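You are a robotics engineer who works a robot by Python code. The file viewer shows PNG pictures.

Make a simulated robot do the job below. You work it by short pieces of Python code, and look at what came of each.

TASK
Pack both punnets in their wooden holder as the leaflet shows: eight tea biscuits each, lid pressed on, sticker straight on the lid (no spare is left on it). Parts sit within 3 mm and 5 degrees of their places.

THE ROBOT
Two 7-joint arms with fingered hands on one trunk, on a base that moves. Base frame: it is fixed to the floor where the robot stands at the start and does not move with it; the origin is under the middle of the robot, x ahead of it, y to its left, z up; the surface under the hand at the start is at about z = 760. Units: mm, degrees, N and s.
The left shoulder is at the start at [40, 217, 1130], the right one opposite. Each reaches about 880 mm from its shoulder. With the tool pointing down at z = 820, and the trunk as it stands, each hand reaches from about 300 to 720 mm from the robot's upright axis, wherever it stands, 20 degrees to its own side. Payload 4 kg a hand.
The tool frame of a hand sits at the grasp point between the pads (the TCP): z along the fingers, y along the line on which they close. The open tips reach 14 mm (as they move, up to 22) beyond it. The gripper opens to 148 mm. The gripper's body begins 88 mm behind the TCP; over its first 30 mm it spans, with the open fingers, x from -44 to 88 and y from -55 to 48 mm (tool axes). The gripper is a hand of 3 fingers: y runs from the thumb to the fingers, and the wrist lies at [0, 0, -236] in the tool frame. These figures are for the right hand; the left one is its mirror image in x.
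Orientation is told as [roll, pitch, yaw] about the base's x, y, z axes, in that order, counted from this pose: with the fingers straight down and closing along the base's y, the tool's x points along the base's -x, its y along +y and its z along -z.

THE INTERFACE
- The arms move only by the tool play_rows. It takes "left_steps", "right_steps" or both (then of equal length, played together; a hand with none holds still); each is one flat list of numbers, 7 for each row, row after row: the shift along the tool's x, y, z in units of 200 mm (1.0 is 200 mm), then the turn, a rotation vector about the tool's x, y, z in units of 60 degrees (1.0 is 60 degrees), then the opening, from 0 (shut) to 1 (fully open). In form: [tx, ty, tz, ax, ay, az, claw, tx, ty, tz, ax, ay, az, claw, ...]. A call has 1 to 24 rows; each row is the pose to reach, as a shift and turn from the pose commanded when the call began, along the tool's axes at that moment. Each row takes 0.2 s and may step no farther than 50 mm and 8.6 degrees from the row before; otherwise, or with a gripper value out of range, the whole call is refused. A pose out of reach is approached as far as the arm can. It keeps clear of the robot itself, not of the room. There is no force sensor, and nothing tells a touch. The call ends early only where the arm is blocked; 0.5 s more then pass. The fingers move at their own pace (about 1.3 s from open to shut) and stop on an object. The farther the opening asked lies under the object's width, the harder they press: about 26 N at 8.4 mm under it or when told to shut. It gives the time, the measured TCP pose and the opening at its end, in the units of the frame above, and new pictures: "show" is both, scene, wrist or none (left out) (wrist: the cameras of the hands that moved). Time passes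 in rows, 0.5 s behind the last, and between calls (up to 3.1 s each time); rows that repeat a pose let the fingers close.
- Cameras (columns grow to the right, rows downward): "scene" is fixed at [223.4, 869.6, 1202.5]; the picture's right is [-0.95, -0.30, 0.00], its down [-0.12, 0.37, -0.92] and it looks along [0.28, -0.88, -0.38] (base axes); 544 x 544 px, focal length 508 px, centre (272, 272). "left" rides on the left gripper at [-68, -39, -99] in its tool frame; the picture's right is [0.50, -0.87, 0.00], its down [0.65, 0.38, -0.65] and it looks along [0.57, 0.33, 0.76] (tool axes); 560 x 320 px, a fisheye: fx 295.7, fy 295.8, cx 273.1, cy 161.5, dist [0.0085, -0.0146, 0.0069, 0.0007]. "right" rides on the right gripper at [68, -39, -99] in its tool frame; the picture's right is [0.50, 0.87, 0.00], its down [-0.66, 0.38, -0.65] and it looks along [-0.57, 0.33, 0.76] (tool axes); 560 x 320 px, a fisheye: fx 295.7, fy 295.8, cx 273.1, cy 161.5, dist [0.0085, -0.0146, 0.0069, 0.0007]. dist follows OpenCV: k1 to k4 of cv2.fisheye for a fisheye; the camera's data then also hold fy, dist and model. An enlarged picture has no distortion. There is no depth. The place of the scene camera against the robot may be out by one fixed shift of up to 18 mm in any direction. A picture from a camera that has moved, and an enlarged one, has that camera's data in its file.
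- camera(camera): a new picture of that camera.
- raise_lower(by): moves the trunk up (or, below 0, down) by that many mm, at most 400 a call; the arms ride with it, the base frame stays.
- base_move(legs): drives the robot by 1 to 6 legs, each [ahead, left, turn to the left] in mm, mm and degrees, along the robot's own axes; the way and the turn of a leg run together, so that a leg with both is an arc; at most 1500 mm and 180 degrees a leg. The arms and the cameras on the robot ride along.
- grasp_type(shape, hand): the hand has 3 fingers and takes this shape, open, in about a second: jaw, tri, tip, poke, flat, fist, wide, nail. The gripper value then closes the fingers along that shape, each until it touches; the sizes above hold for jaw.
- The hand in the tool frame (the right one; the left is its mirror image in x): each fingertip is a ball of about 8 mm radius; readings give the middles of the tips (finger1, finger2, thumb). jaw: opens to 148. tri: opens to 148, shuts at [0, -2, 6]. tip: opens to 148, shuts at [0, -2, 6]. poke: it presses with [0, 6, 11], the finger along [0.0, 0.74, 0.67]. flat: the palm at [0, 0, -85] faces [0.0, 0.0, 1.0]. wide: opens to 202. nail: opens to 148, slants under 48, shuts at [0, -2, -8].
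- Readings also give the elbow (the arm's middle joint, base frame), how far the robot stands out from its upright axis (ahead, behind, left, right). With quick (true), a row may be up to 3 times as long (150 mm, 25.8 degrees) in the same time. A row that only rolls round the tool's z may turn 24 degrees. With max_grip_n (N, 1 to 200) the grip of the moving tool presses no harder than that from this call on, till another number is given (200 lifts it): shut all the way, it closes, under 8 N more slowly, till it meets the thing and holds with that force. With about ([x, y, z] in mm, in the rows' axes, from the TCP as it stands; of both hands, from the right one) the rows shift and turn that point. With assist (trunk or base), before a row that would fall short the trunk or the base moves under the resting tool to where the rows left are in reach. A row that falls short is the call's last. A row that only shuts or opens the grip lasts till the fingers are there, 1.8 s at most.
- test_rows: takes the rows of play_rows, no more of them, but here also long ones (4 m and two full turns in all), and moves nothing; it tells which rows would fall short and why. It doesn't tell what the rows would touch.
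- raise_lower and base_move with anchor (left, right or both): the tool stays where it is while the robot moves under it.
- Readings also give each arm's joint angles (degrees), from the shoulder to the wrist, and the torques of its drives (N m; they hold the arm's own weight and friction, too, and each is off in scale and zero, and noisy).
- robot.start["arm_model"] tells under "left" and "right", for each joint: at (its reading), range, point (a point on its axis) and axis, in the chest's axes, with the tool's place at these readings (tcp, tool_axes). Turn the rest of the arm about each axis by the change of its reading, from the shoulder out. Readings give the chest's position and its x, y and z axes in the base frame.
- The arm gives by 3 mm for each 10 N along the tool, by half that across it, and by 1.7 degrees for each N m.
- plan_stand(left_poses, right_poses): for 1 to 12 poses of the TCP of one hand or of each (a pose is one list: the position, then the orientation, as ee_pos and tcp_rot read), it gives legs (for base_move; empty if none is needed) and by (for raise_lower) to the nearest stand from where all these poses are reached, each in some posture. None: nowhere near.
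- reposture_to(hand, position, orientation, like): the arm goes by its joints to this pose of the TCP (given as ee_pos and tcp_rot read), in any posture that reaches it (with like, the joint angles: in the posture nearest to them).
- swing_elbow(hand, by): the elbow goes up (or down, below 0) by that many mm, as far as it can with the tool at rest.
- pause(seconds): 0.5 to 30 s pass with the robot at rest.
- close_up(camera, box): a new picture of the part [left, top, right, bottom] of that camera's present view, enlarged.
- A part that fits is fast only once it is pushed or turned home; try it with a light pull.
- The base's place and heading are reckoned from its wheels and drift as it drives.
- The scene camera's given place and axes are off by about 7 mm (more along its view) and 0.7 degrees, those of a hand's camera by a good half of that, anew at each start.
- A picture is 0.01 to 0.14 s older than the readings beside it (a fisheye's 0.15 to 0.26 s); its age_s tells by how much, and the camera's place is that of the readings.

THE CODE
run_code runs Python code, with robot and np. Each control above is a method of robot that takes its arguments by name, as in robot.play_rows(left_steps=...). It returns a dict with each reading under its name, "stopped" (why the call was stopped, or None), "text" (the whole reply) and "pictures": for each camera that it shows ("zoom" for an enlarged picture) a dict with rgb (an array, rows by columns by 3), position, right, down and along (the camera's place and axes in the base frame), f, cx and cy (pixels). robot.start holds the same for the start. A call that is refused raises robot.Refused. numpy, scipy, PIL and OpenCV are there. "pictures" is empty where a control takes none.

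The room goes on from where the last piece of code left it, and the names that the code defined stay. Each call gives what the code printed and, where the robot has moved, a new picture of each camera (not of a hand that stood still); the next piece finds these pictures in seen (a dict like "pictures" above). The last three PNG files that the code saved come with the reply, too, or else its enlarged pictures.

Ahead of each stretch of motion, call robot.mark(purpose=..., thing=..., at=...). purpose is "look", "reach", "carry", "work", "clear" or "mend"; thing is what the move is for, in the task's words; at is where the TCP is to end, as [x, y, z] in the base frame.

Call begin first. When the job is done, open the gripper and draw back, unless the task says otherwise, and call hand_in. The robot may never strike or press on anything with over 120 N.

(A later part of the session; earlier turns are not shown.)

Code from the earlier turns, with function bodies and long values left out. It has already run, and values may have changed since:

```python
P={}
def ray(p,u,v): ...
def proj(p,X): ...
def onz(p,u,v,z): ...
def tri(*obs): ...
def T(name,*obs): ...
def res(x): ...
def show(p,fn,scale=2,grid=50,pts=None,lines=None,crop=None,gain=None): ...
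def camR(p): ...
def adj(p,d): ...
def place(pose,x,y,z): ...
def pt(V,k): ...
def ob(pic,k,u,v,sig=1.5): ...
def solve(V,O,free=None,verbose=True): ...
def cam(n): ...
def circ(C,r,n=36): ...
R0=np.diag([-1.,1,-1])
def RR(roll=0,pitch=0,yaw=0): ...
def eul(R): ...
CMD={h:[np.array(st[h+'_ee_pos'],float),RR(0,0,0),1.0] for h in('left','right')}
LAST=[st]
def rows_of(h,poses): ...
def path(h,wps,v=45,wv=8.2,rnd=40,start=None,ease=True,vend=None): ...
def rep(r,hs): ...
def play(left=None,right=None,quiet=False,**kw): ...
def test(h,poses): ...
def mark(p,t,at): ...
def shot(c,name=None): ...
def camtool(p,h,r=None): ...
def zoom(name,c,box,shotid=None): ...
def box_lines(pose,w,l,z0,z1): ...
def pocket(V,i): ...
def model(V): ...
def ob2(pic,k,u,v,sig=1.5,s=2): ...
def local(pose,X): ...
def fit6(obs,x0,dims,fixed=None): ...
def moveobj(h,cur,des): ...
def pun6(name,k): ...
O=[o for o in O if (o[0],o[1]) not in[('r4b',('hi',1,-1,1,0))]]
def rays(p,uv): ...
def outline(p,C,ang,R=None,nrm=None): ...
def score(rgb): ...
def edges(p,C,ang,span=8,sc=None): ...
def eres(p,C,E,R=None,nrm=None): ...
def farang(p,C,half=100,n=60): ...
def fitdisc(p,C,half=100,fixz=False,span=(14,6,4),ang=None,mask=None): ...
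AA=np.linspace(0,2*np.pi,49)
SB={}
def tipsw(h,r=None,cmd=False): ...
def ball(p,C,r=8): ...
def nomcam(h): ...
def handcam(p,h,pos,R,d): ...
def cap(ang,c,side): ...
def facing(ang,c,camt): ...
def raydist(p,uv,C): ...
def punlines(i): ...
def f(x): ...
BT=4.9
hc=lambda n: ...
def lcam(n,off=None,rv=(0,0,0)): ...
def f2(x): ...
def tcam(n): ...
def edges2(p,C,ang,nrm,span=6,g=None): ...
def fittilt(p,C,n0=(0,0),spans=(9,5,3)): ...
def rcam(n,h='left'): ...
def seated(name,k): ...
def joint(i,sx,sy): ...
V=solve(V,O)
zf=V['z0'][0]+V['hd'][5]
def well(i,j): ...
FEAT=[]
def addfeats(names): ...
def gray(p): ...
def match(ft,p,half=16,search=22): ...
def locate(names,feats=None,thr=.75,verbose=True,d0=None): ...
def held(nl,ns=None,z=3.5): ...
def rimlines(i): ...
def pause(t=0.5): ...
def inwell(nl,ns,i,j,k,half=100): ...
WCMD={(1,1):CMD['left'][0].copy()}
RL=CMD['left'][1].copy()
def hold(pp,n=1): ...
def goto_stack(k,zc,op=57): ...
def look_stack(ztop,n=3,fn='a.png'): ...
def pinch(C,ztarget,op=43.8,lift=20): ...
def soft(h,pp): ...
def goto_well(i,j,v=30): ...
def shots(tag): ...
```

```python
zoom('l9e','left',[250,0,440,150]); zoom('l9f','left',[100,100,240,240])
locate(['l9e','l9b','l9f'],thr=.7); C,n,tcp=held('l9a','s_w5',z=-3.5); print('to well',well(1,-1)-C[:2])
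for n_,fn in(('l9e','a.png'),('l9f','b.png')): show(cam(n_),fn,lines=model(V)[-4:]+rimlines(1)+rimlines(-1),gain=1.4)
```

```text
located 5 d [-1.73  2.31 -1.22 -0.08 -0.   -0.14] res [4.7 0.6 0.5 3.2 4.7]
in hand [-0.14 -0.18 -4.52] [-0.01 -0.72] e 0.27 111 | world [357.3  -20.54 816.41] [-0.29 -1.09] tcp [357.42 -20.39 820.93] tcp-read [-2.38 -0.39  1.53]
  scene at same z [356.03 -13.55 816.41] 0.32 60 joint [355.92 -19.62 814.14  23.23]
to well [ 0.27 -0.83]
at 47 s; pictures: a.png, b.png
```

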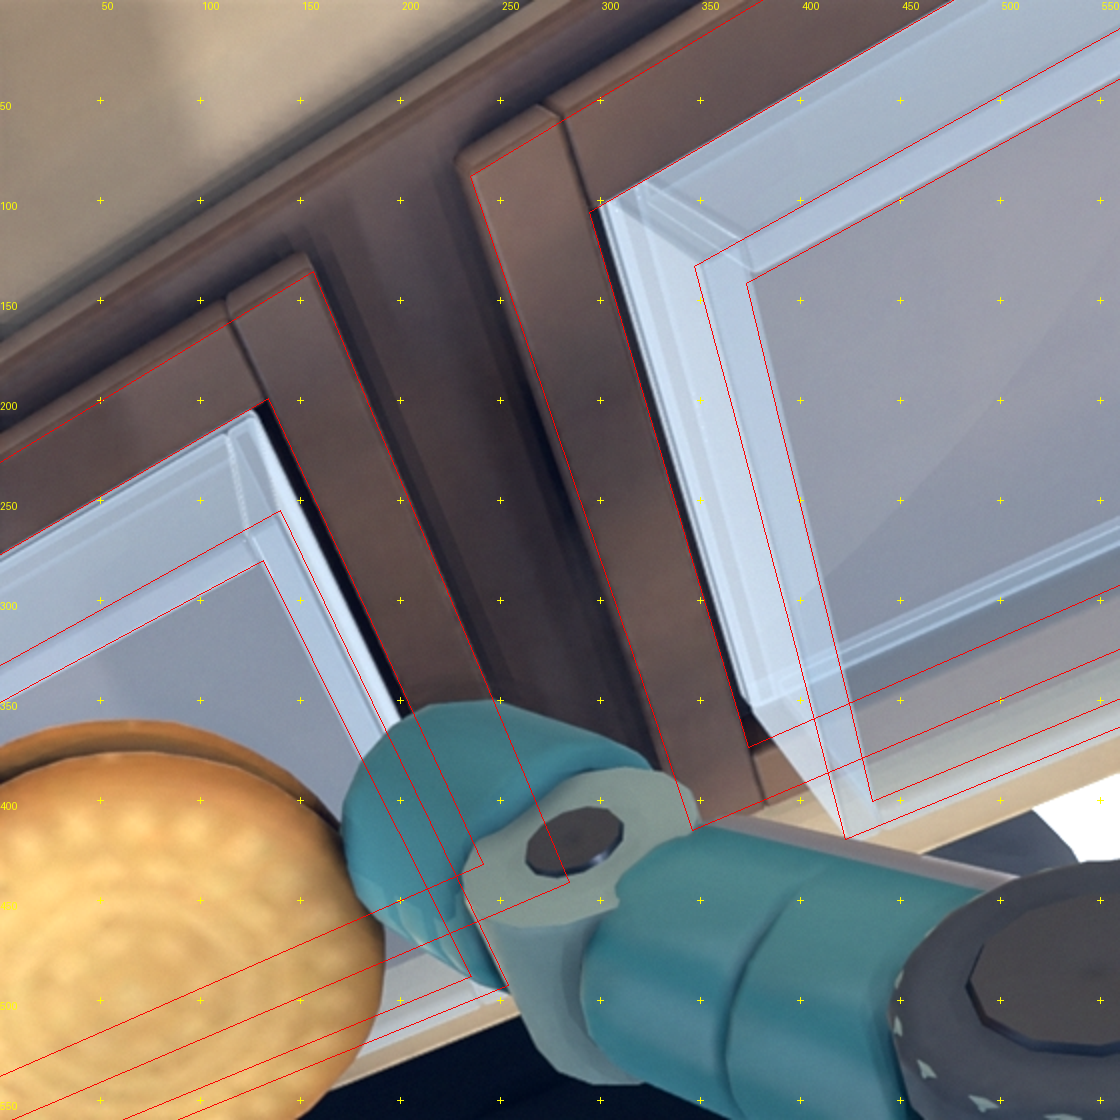

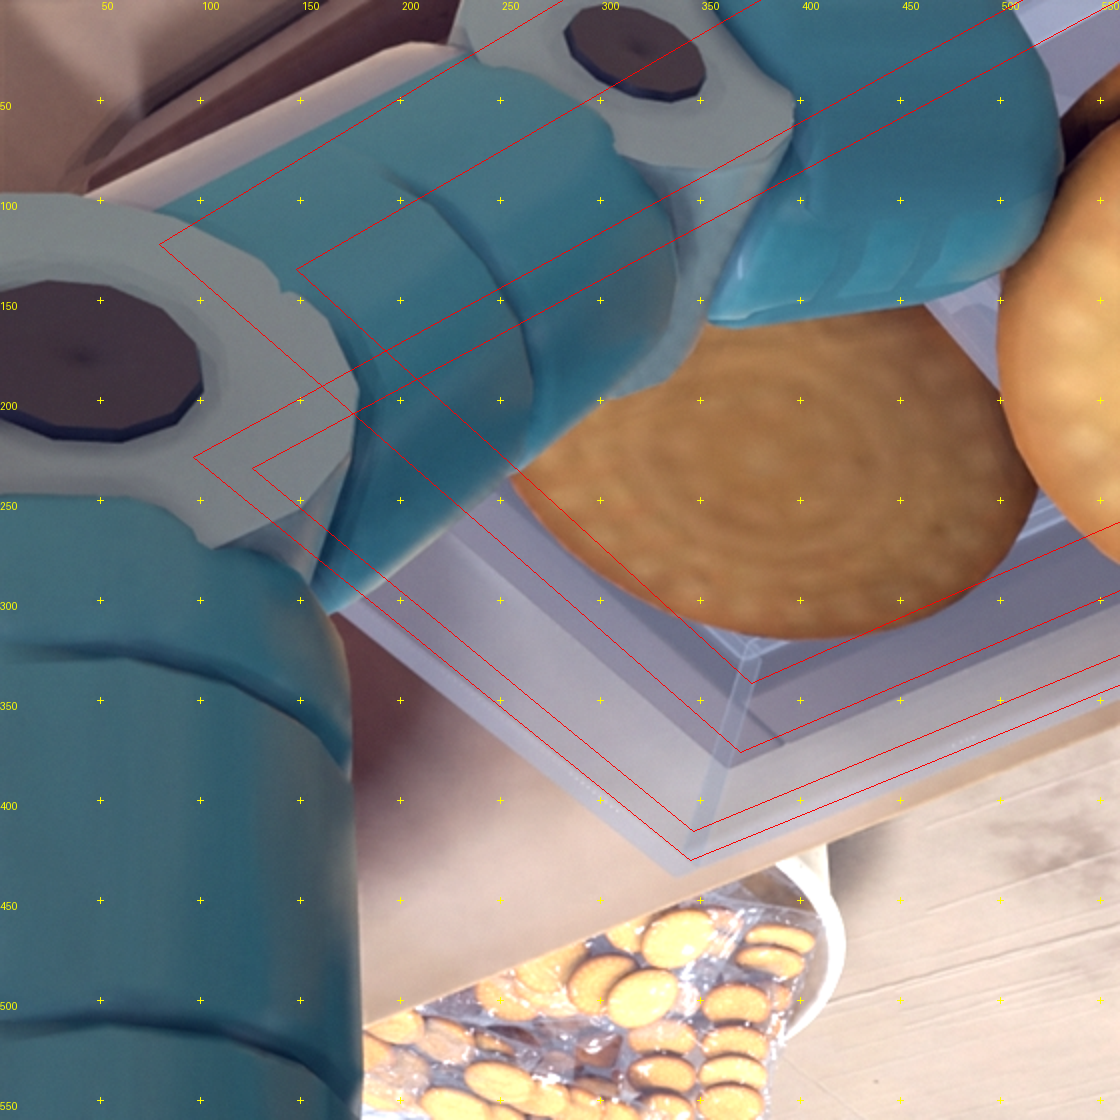

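```python
for n_,k,u,v in [('l9e',('ho',1,1,-1,1),314,272),('l9e',('hi',1,1,-1,1),268,399),('l9e',('ho',-1,1,1,1),471,176),('l9e',('hi',-1,1,1,1),595,208),('l9e',joint(-1,1,1),562,120),('l9e',joint(1,1,-1),231,318),('l9e',joint(-1,-1,1),768,805),('l9e',('hi',-1,-1,1,1),756,752),('l9e',seated('w2',(-1,1,1)),846,838),('l9e',seated('w2',(1,1,1)),700,260),
  ('l9f',seated('w1',(-1,1,1)),679,877),('l9f',('ho',1,-1,1,1),731,768),('l9f',joint(1,-1,1),784,744)]: ob2(n_,k,u,v)
sh='n_'+P['l9e']['shot']
V=solve(V,[o for o in O if o[0] in('l9e','l9f')],free=[sh])
C,n,tcp=held('l9a','s_w5',z=-3.5); print('to well',well(1,-1)-C[:2])
show(cam('l9a'),'a.png',lines=model(V)[-4:]+rimlines(1)+rimlines(-1),gain=1.4,grid=0)
show(cam('s_w5'),'b.png',lines=rimlines(1)+[outline(cam('s_w5'),C,AA)],grid=0)
```

```text
cost 11.315733062719215 13
n_tl46.8 [-1.92  2.17  0.7   0.21  0.17 -0.04] +- [0.46 0.61 0.22 0.2  0.15 0.11]
  big ('l9e', ('fn', <function seated.<locals>.f at 0x7f5fca659080>, 'w2', (-1, 1, 1))) [3.06 2.85]
  big ('l9f', ('fn', <function joint.<locals>.<lambda> at 0x7f5fca659440>)) [ 3.02 -1.07]
in hand [-0.14 -0.18 -4.52] [-0.01 -0.72] e 0.27 111 | world [356.64 -20.4  814.48] [-0.44 -0.77] tcp [356.75 -20.22 819.  ] tcp-read [-3.05 -0.22 -0.4 ]
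  scene at same z [356.74 -18.07 814.48] 0.26 60 joint [356.33 -20.13 813.87  22.89]
to well [-0.13 -0.32]
at 47 s; pictures: a.png, b.png
```

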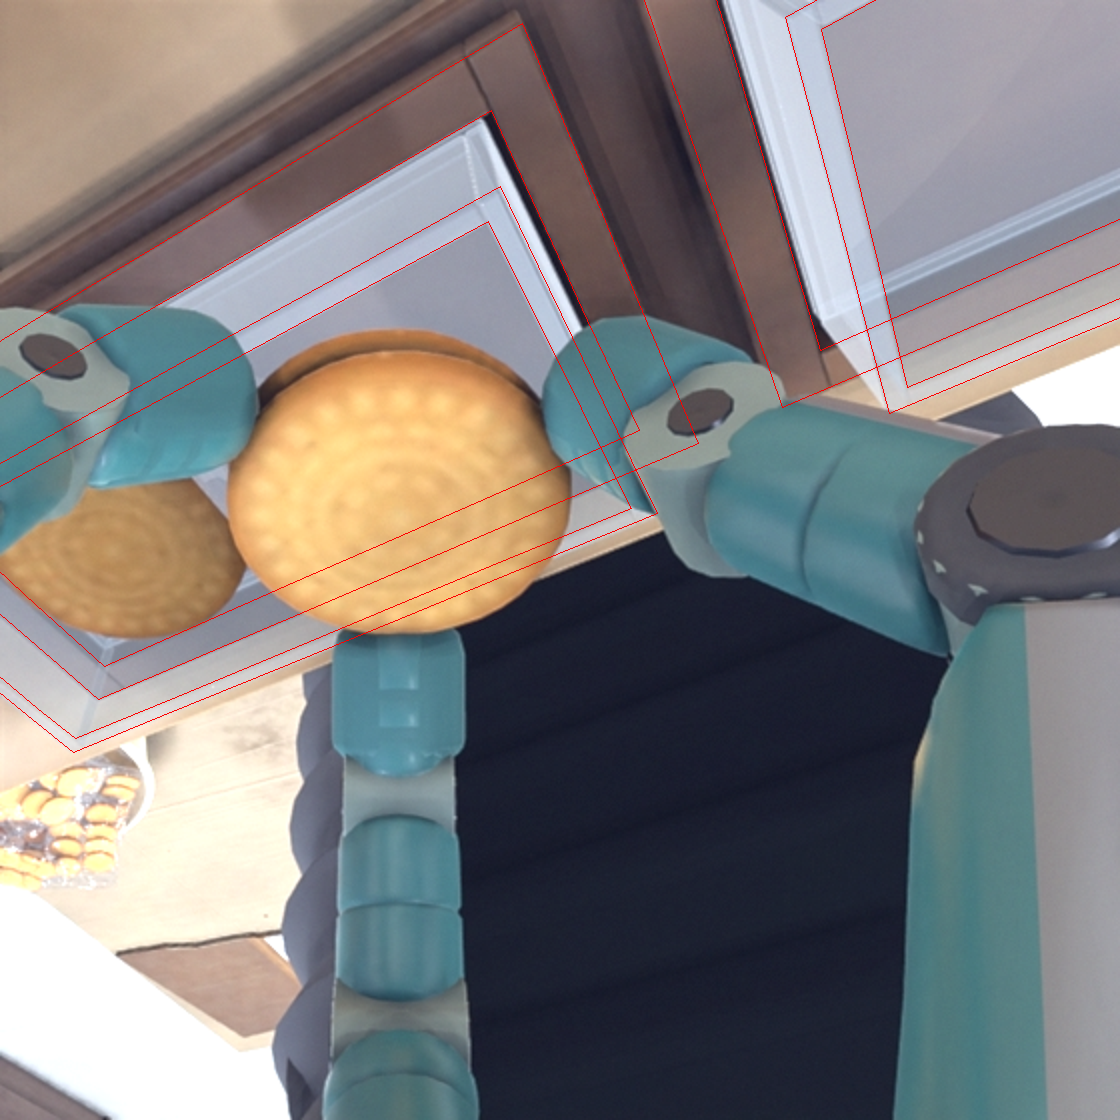

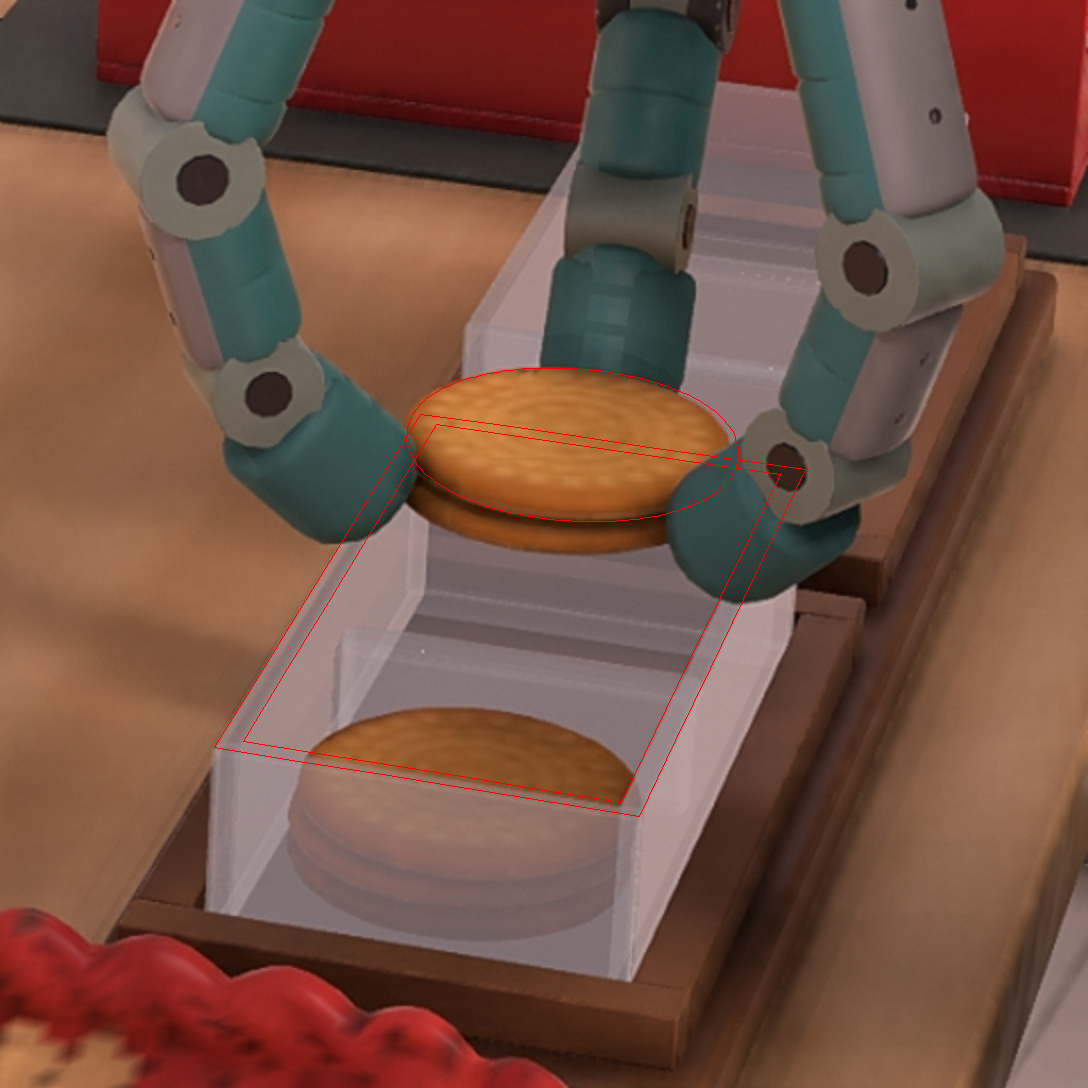

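```python
def release(i,j,k,d=(0,0,0)):
    p,R,w=CMD['left']; g=p+np.array(d,float)
    if np.linalg.norm(d)>0:
        mark('carry','tea biscuits',g); play(left=[(g,R,w)]*2,quiet=True)
    WCMD[(i,j)]=g.copy(); mark('clear','tea biscuits',g+[0,0,25])
    r=play(left=[(g,R,66/148),(g,R,66/148)],quiet=True)
    zoom('lw','left',[165,10,385,210]); c=cam('lw'); return c
def goto_stack(k,zc,op=56,xy=None):
    g=np.r_[SB[k][0][:2]+[1.9,-2.1] if xy is None else xy,zc]; p=CMD['left'][0]
    mark('reach','tea biscuits',g)
    return play(left=soft('left',path('left',[(np.r_[p[:2],846],None,None),(np.r_[g[:2],846],RL,op),(g,RL,op)],v=38,rnd=28)))
addfeats(['l9e','l9f'])
c=release(1,-1,2); show(c,'b.png',grid=0,scale=1.3)
r=goto_stack('a',782,54,xy=[472.6,155.8]); C=look_stack(-7,1)
zoom('sx','scene',[300,255,380,335]); show(cam('sx'),'c.png',grid=0,scale=1.3)
```

```text
left t 50.9 pos [472.6, 155.8, 781.3] err [ 0.   0.  -0.7] rot [-0.2, 0.1, -0.9] w 53.4 tips [[-30.4, 18.4, 6.3], [30.5, 18.6, 6.0], [0.3, -34.9, 5.7]] q [75.2, 37.8, -90.6, 104.9, -134.3, 99.6, -53.5] elb [340.1, 417.2, 1051.1]
top in hand [-0.33 -1.25 -8.8 ] 0.21 | tilt fit [-0.24 -1.4  -8.8 ] [ 0.2  -0.72] 0.25 106
at 51 s; pictures: scene, left, b.png, a.png, c.png
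```

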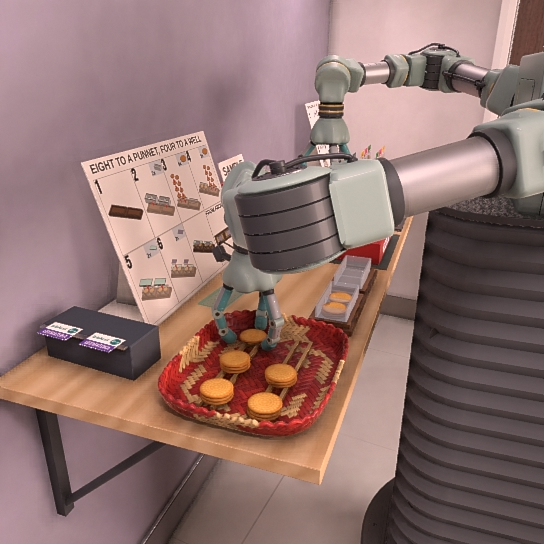

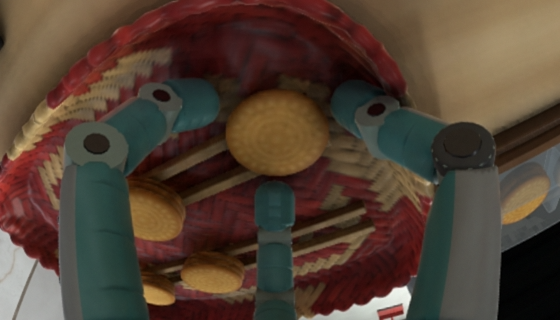

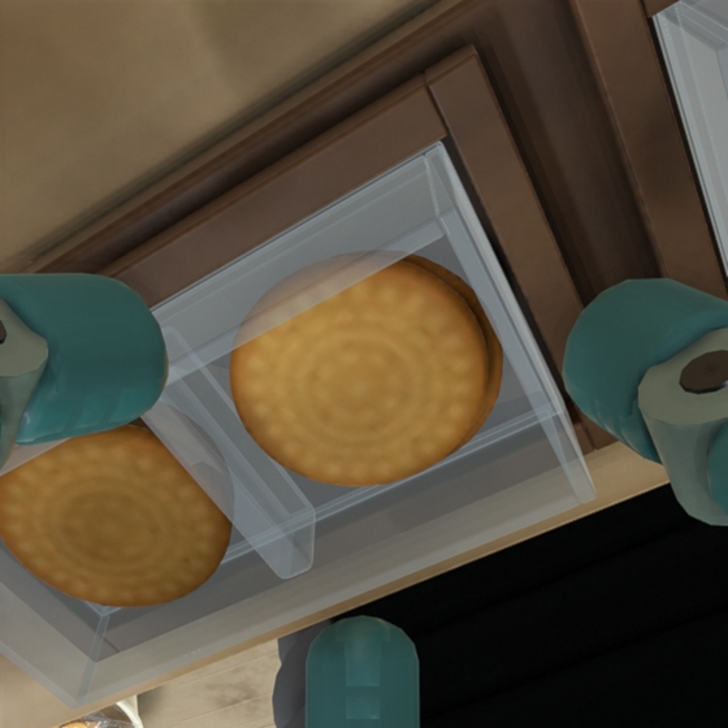

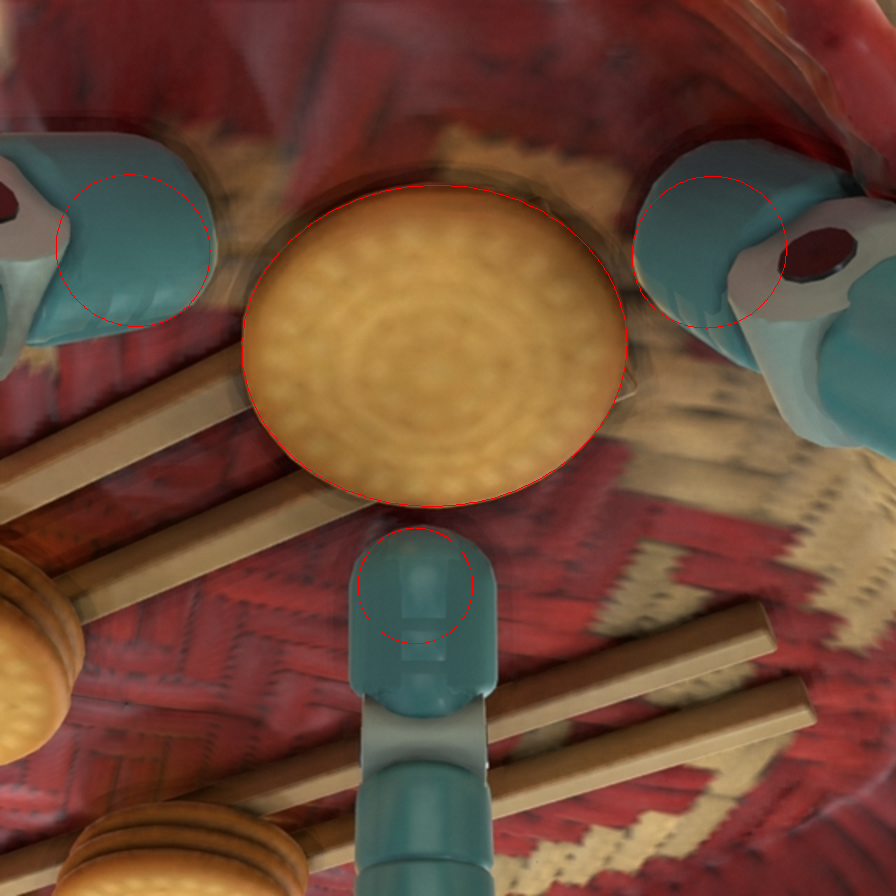

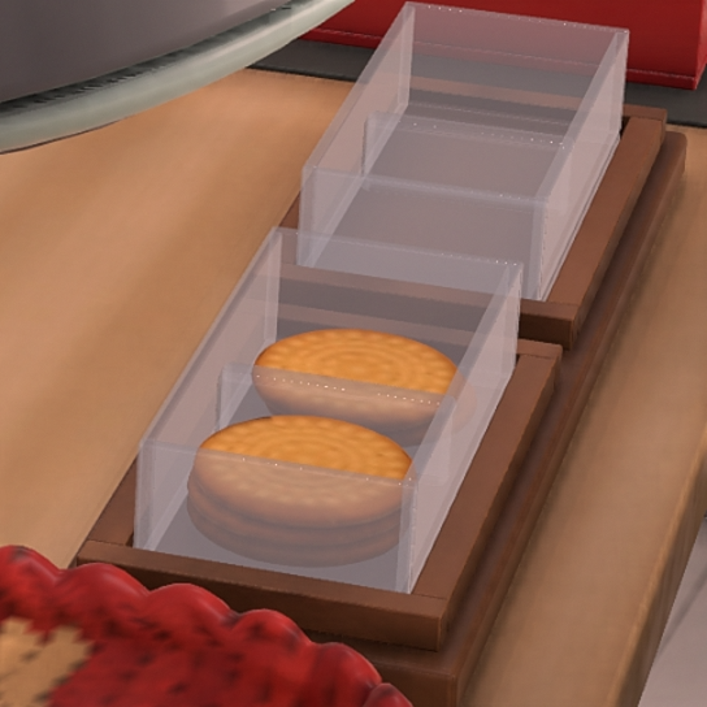

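```python
CA=C.copy()
zoom('sx','scene',[312,278,362,328]); cs5=cam('sx')
z2=zf+3+BT*1.5
show(cs5,'a.png',grid=0,gain=1.5,lines=[outline(cs5,np.r_[well(1,-1),z2-BT*i],AA) for i in(0,1)])
locate(['lw'],thr=.7); c=cam('lw')
C1=fitdisc(c,np.r_[well(1,-1),z2],span=(25,10,4))[0]; C1,nn,e,N=fittilt(c,C1); print(C1-np.r_[well(1,-1),z2],np.degrees(nn),e,N)
show(c,'b.png',grid=0,gain=1.3,lines=rimlines(1)+[outline(c,np.r_[well(1,-1),z2-BT*i],AA) for i in(0,1)])
zoom('rx','right',[205,225,275,295]); show(P['rx'],'c.png',grid=0,gain=1.5,scale=1.6)
```

```text
located 8 d [-2.66  3.06  1.04  0.58  0.26  0.04] res [2.1 7.  2.2 1.6 0.7 0.1 0.4 2.3]
[ 4.11 -2.31  7.89] [-6.39 -0.99] 0.3341197362347401 112
at 51 s; pictures: a.png, b.png, c.png
```

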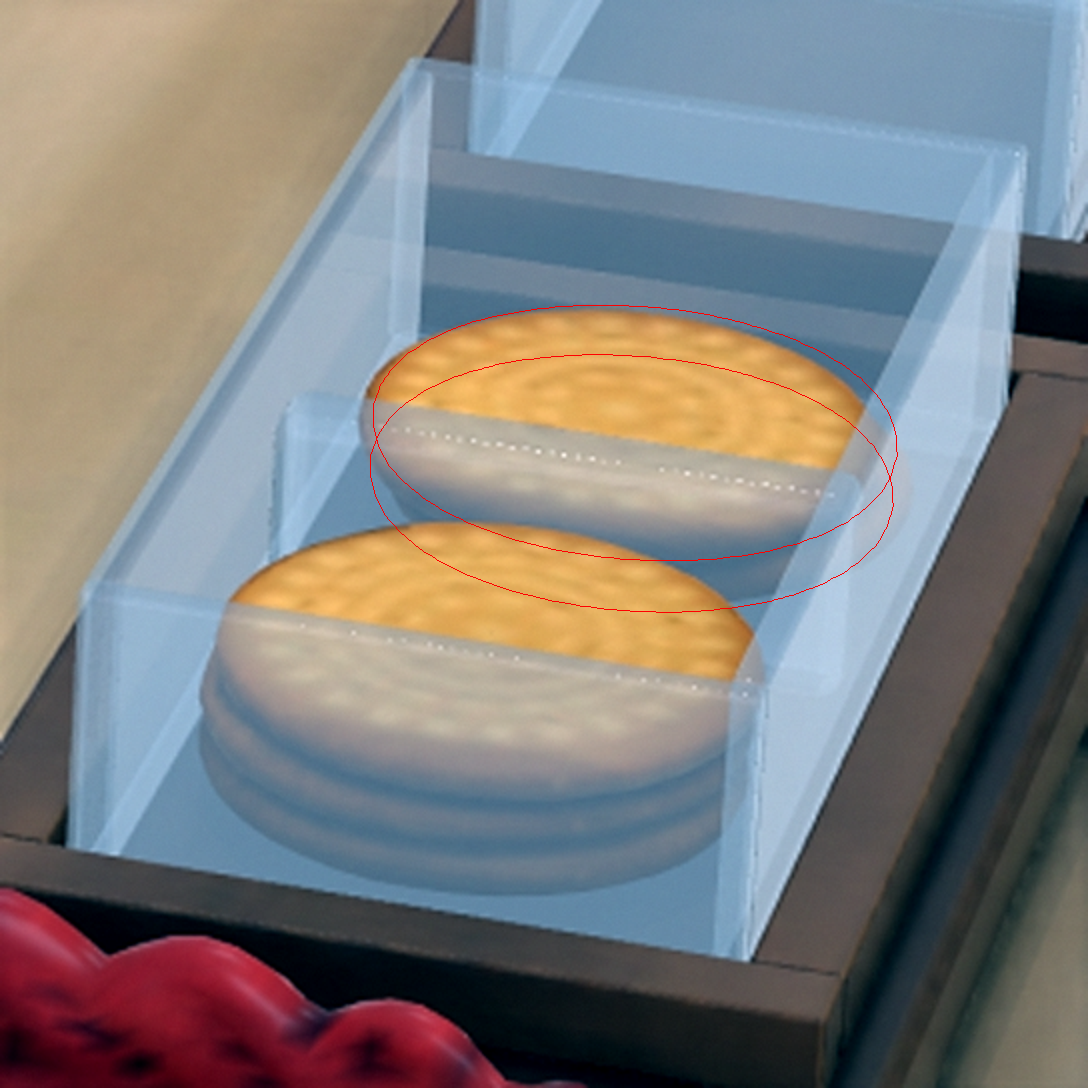

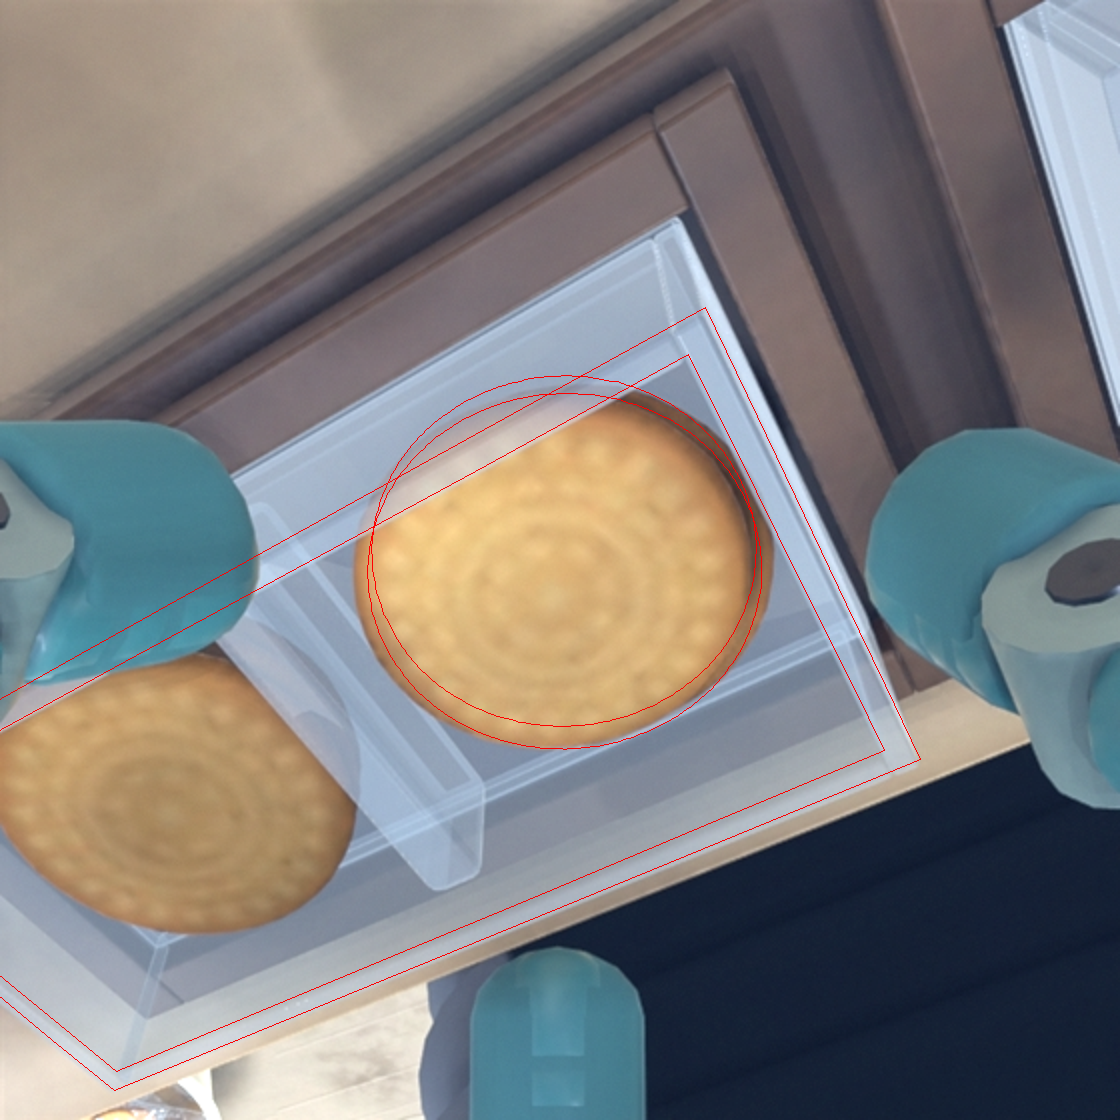

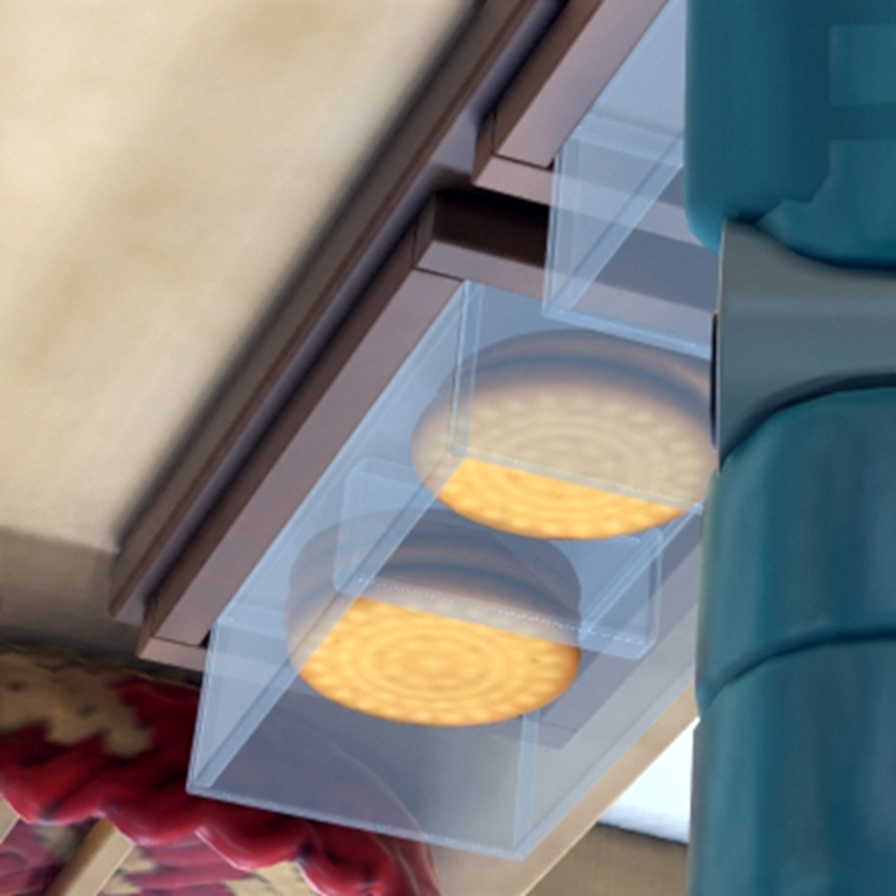

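```python
def pinch(C,ztarget,op=43.8):
    p,R,w=CMD['left']; g=p+RL@R0.T@np.array([C[0],C[1],C[2]-ztarget])
    mark('reach','tea biscuits',g); o=op/148
    r=play(left=[(g,R,w),(g,R,o),(g,R,o),(g,R,o)],max_grip_n=3,quiet=True); return r
def goto_well(i,j,v=30,dz=0):
    g=WCMD.get((i,j),WCMD[(1,-1)]+np.r_[well(i,j)-well(1,-1),0])+[0,0,dz]; p=CMD['left'][0]
    mark('carry','tea biscuits',g)
    first=[(p+[0,0,3],CMD['left'][1],CMD['left'][2])] if p[2]<795 else []
    return play(left=first+soft('left',path('left',[(np.r_[p[:2],846],None,None),(np.r_[g[:2],842],RL,None),(g,RL,None)],v=v,rnd=22,start=first[-1] if first else None)))
r=pinch(CA,-6.8); rep(r,['left'])
r=goto_well(1,1)
zoom('lha','left',[170,20,450,300]);zoom('lhb','left',[370,0,530,130]);zoom('lhc','left',[165,10,345,190]);zoom('sh','scene',[298,262,368,332])
locate(['lhb','lhc']); C,n,tcp=held('lha','sh',z=-6.5); print('to well',well(1,1)-C[:2])
show(cam('lha'),'a.png',lines=model(V)[-4:]+rimlines(1)+[outline(cam('lha'),C,AA)],gain=1.2,grid=0,scale=1.6)
show(cam('sh'),'b.png',lines=[outline(cam('sh'),C,AA)],grid=0,scale=1.6)
```

```text
left t 52.1 pos [470.9, 154.1, 778.4] err [-1.44 -0.31 -1.6 ] rot [-0.1, 0.1, -0.9] w 45.9 tips [[-25.2, 14.1, 5.1], [25.3, 15.1, 5.3], [-0.1, -29.1, 5.5]] q [74.9, 37.5, -90.7, 104.9, -134.6, 99.4, -53.2] elb [338.4, 415.3, 1053.8]
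left t 54.9 pos [357.2, 37.2, 817.8] err [-1.8 -0.3 -1.1] rot [-0.1, 0.1, -0.9] w 45.1 tips [[-25.2, 14.1, 5.1], [24.8, 15.4, 5.8], [-0.1, -29.1, 5.5]] q [75.8, 23.2, -89.5, 124.4, -141.0, 112.8, -27.1] elb [378.1, 331.2, 1043.1]
located 13 d [ 0.31 -0.58 -0.52 -0.67  0.13 -0.07] res [0.6 0.4 1.1 1.  0.1 0.9 2.6 4.4 5.1 3.5 0.6 2.1 0.1]
in hand [-0.89 -0.44 -6.6 ] [-0.21 -1.49] e 0.26 105 | world [355.02  37.49 812.39] [ 0.12 -2.18] tcp [355.96  37.83 818.98] tcp-read [-1.24  0.63  1.18]
  scene at same z [355.97  41.18 812.39] 0.26 59 joint [354.83  37.73 811.91  22.88]
to well [ 2.54 -0.59]
at 55 s; pictures: scene, left, a.png, b.png
```

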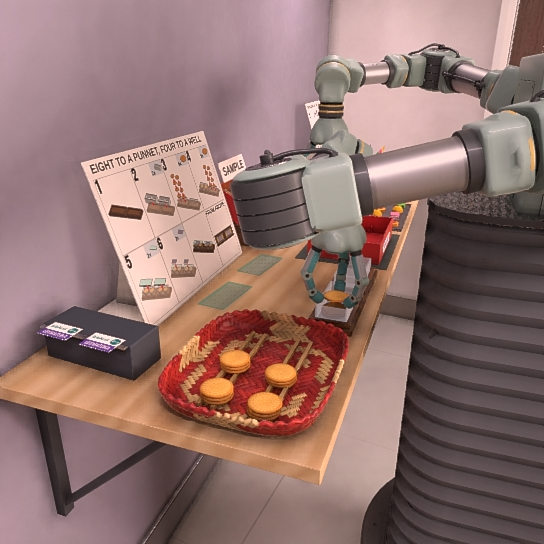

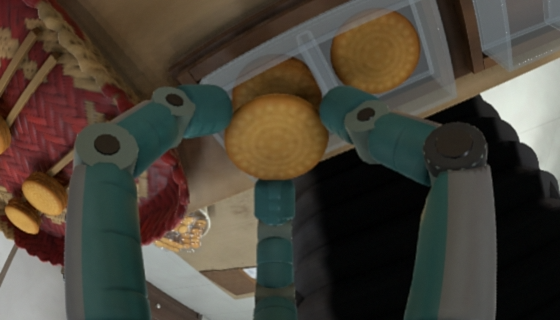

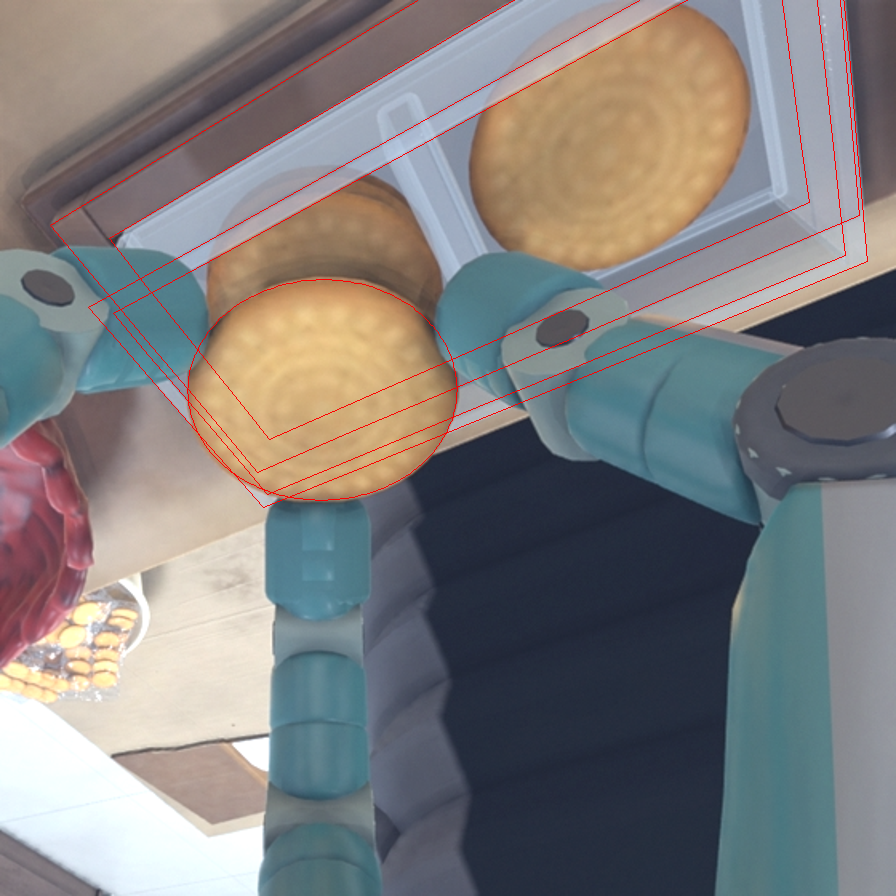

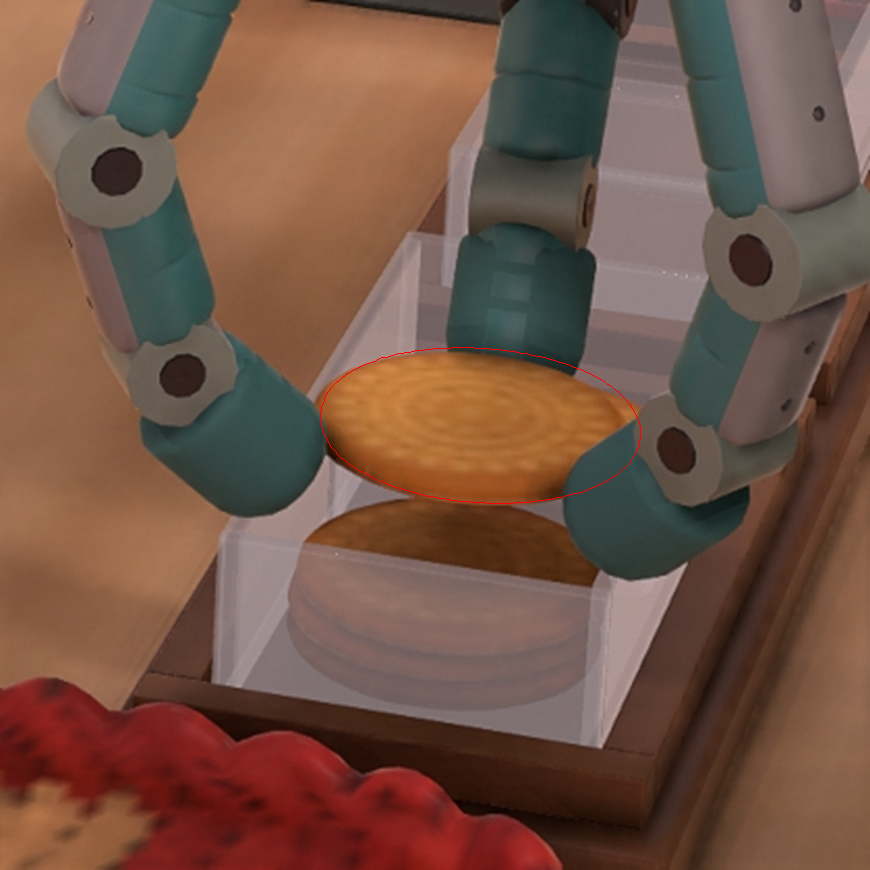

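```python
c=release(1,1,4,(0.9,-0.5,-0.5)); show(c,'b.png',grid=0,scale=1.3)
r=goto_stack('b',785.0,56,xy=SB['b'][0][:2]+[3.5,-2.5]); C=look_stack(-2.8,3)
zoom('sx','scene',[312,278,362,328]); show(cam('sx'),'c.png',grid=0,scale=1.4,gain=1.3,lines=[outline(cam('sx'),np.r_[well(1,1),zf+3+BT*3.5],AA)])
```

```text
left t 59.6 pos [469.4, 244.9, 783.7] err [-0.91  1.77 -1.3 ] rot [-0.1, 0.1, -0.9] w 57.7 tips [[-31.1, 18.7, 6.0], [30.9, 16.9, 6.5], [-0.6, -37.5, 6.3]] q [75.4, 49.4, -90.5, 105.7, -131.4, 96.7, -63.0] elb [290.4, 473.6, 1063.0]
top in hand [ 1.03 -2.37 -2.29] 0.28 | tilt fit [ 0.46 -1.74 -2.6 ] [-0.56  2.17] 0.27 116
at 60 s; pictures: scene, left, b.png, a.png, c.png
```

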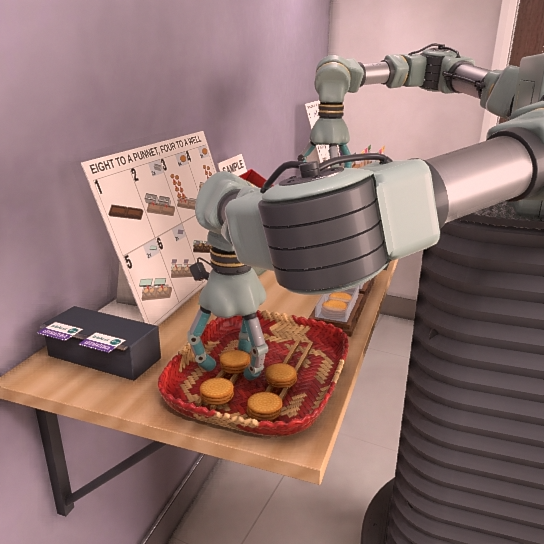

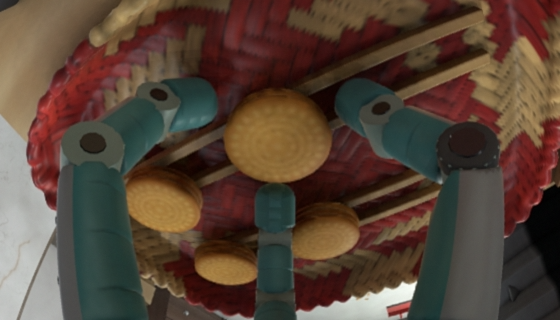

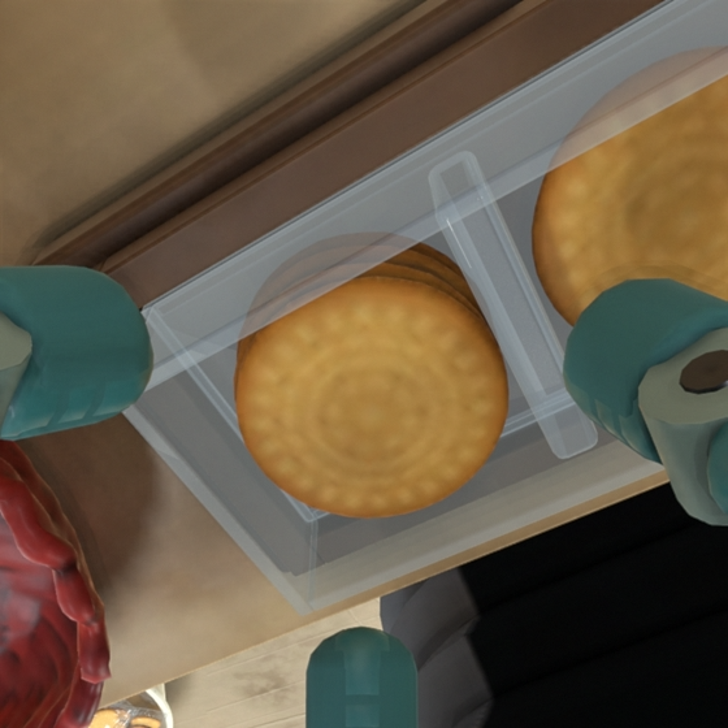

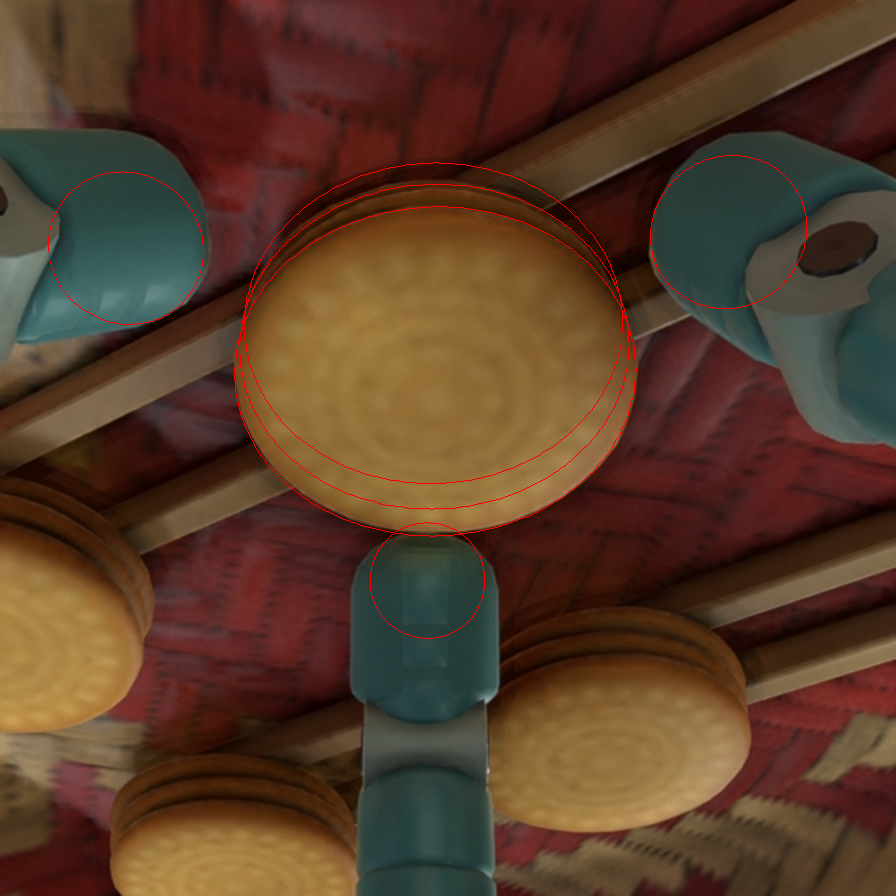

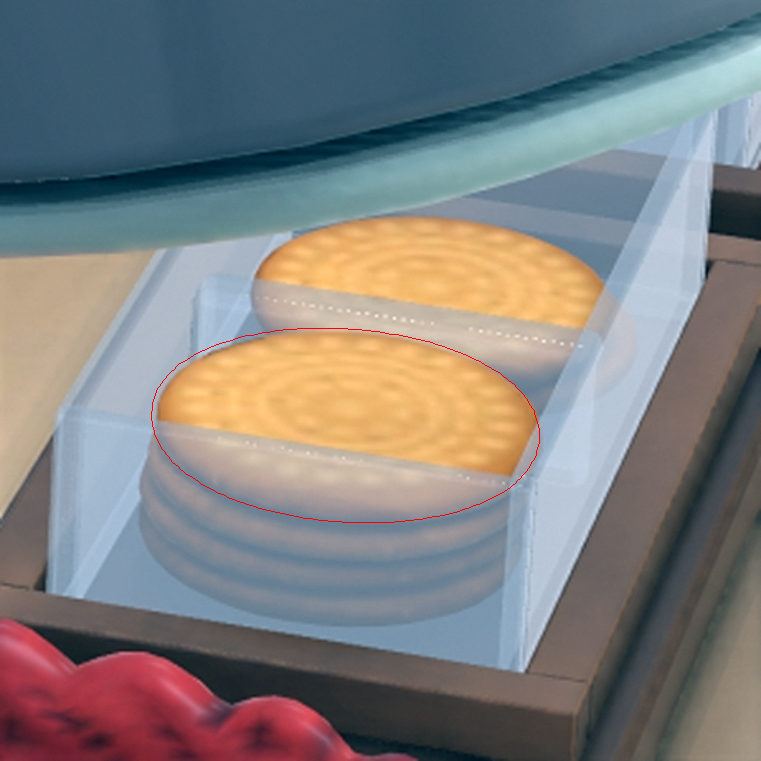

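```python
def held(nl,ns=None,z=3.5):
    c=cam(nl); t=tcam(nl); Ct=fitdisc(t,[0,0,z],span=(20,8,4))[0]; Ct,nt,e,N=fittilt(t,Ct)
    D=camR(c)@camR(t).T; C=c['position']+D@(Ct-t['position']); n=D@np.r_[nt,1]; tcp=c['position']+D@(-t['position'])
    print('in hand',Ct,np.degrees(nt),'e',round(e,2),N,'| world',C,'tcp',tcp,'tcp-cmd',tcp-CMD['left'][0])
    if ns:
        cs=cam(ns); C2,E2,e2=fitdisc(cs,C,fixz=True,half=70,span=(10,5,3)); o=cs['position']; C3=o+(C2-o)*(C[1]-o[1])/(C2[1]-o[1])
        print('  scene ray at that y',C3,round(e2,2),len(E2)); C=np.array([.75*C3[0]+.25*C[0],C[1],.5*(C[2]+C3[2])])
    return C,n,tcp
r=pinch([0.4,-1.8,-2.4],-3.4); rep(r,['left'])
r=goto_well(1,-1)
zoom('lha','left',[170,20,450,300]);zoom('lhe','left',[250,0,440,150]); zoom('lhf','left',[100,100,240,240]);zoom('sh','scene',[300,250,380,330])
locate(['lhe','lhf'],feats=[f for f in FEAT if f[3] in('l9e','l9f')]); C,n,tcp=held('lha','sh',z=-3.5); print('to well',well(1,-1)-C[:2])
show(cam('lha'),'a.png',lines=model(V)[-4:]+rimlines(1)+[outline(cam('lha'),C,AA)],gain=1.2,grid=0,scale=1.6)
show(cam('sh'),'b.png',lines=[outline(cam('sh'),C,AA)],grid=0,scale=1.6)
```

```text
left t 61.0 pos [470.0, 242.0, 784.1] err [-0.68  0.67 -1.9 ] rot [-0.1, 0.1, -0.9] w 45.9 tips [[-25.4, 15.4, 4.9], [25.8, 14.8, 5.2], [0.2, -29.0, 5.4]] q [75.6, 49.1, -90.5, 105.7, -131.5, 96.9, -62.8] elb [292.6, 472.3, 1061.6]
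left t 64.8 pos [358.1, -20.3, 818.4] err [ 0.28 -0.21 -1.1 ] rot [-0.1, 0.1, -0.9] w 46.1 tips [[-25.4, 15.4, 4.9], [25.8, 14.8, 5.2], [-0.1, -29.3, 5.1]] q [76.4, 13.6, -89.5, 118.2, -140.9, 113.7, -24.3] elb [392.3, 274.3, 1044.6]
located 12 d [-0.98  1.88  1.06  0.06 -0.   -0.03] res [1.1 0.4 1.2 1.5 2.3 1.5 1.  4.4 1.5 1.6 1.5 4.4]
in hand [ 0.05 -0.38 -1.6 ] [0.31 0.94] e 0.24 120 | world [355.3  -19.9  816.64] tcp [355.25 -19.53 818.25] tcp-cmd [-2.57  0.57 -1.25]
  scene ray at that y [355.42 -19.9  815.44] 0.24 60
to well [ 0.8  -0.56]
at 65 s; pictures: scene, left, a.png, b.png
```

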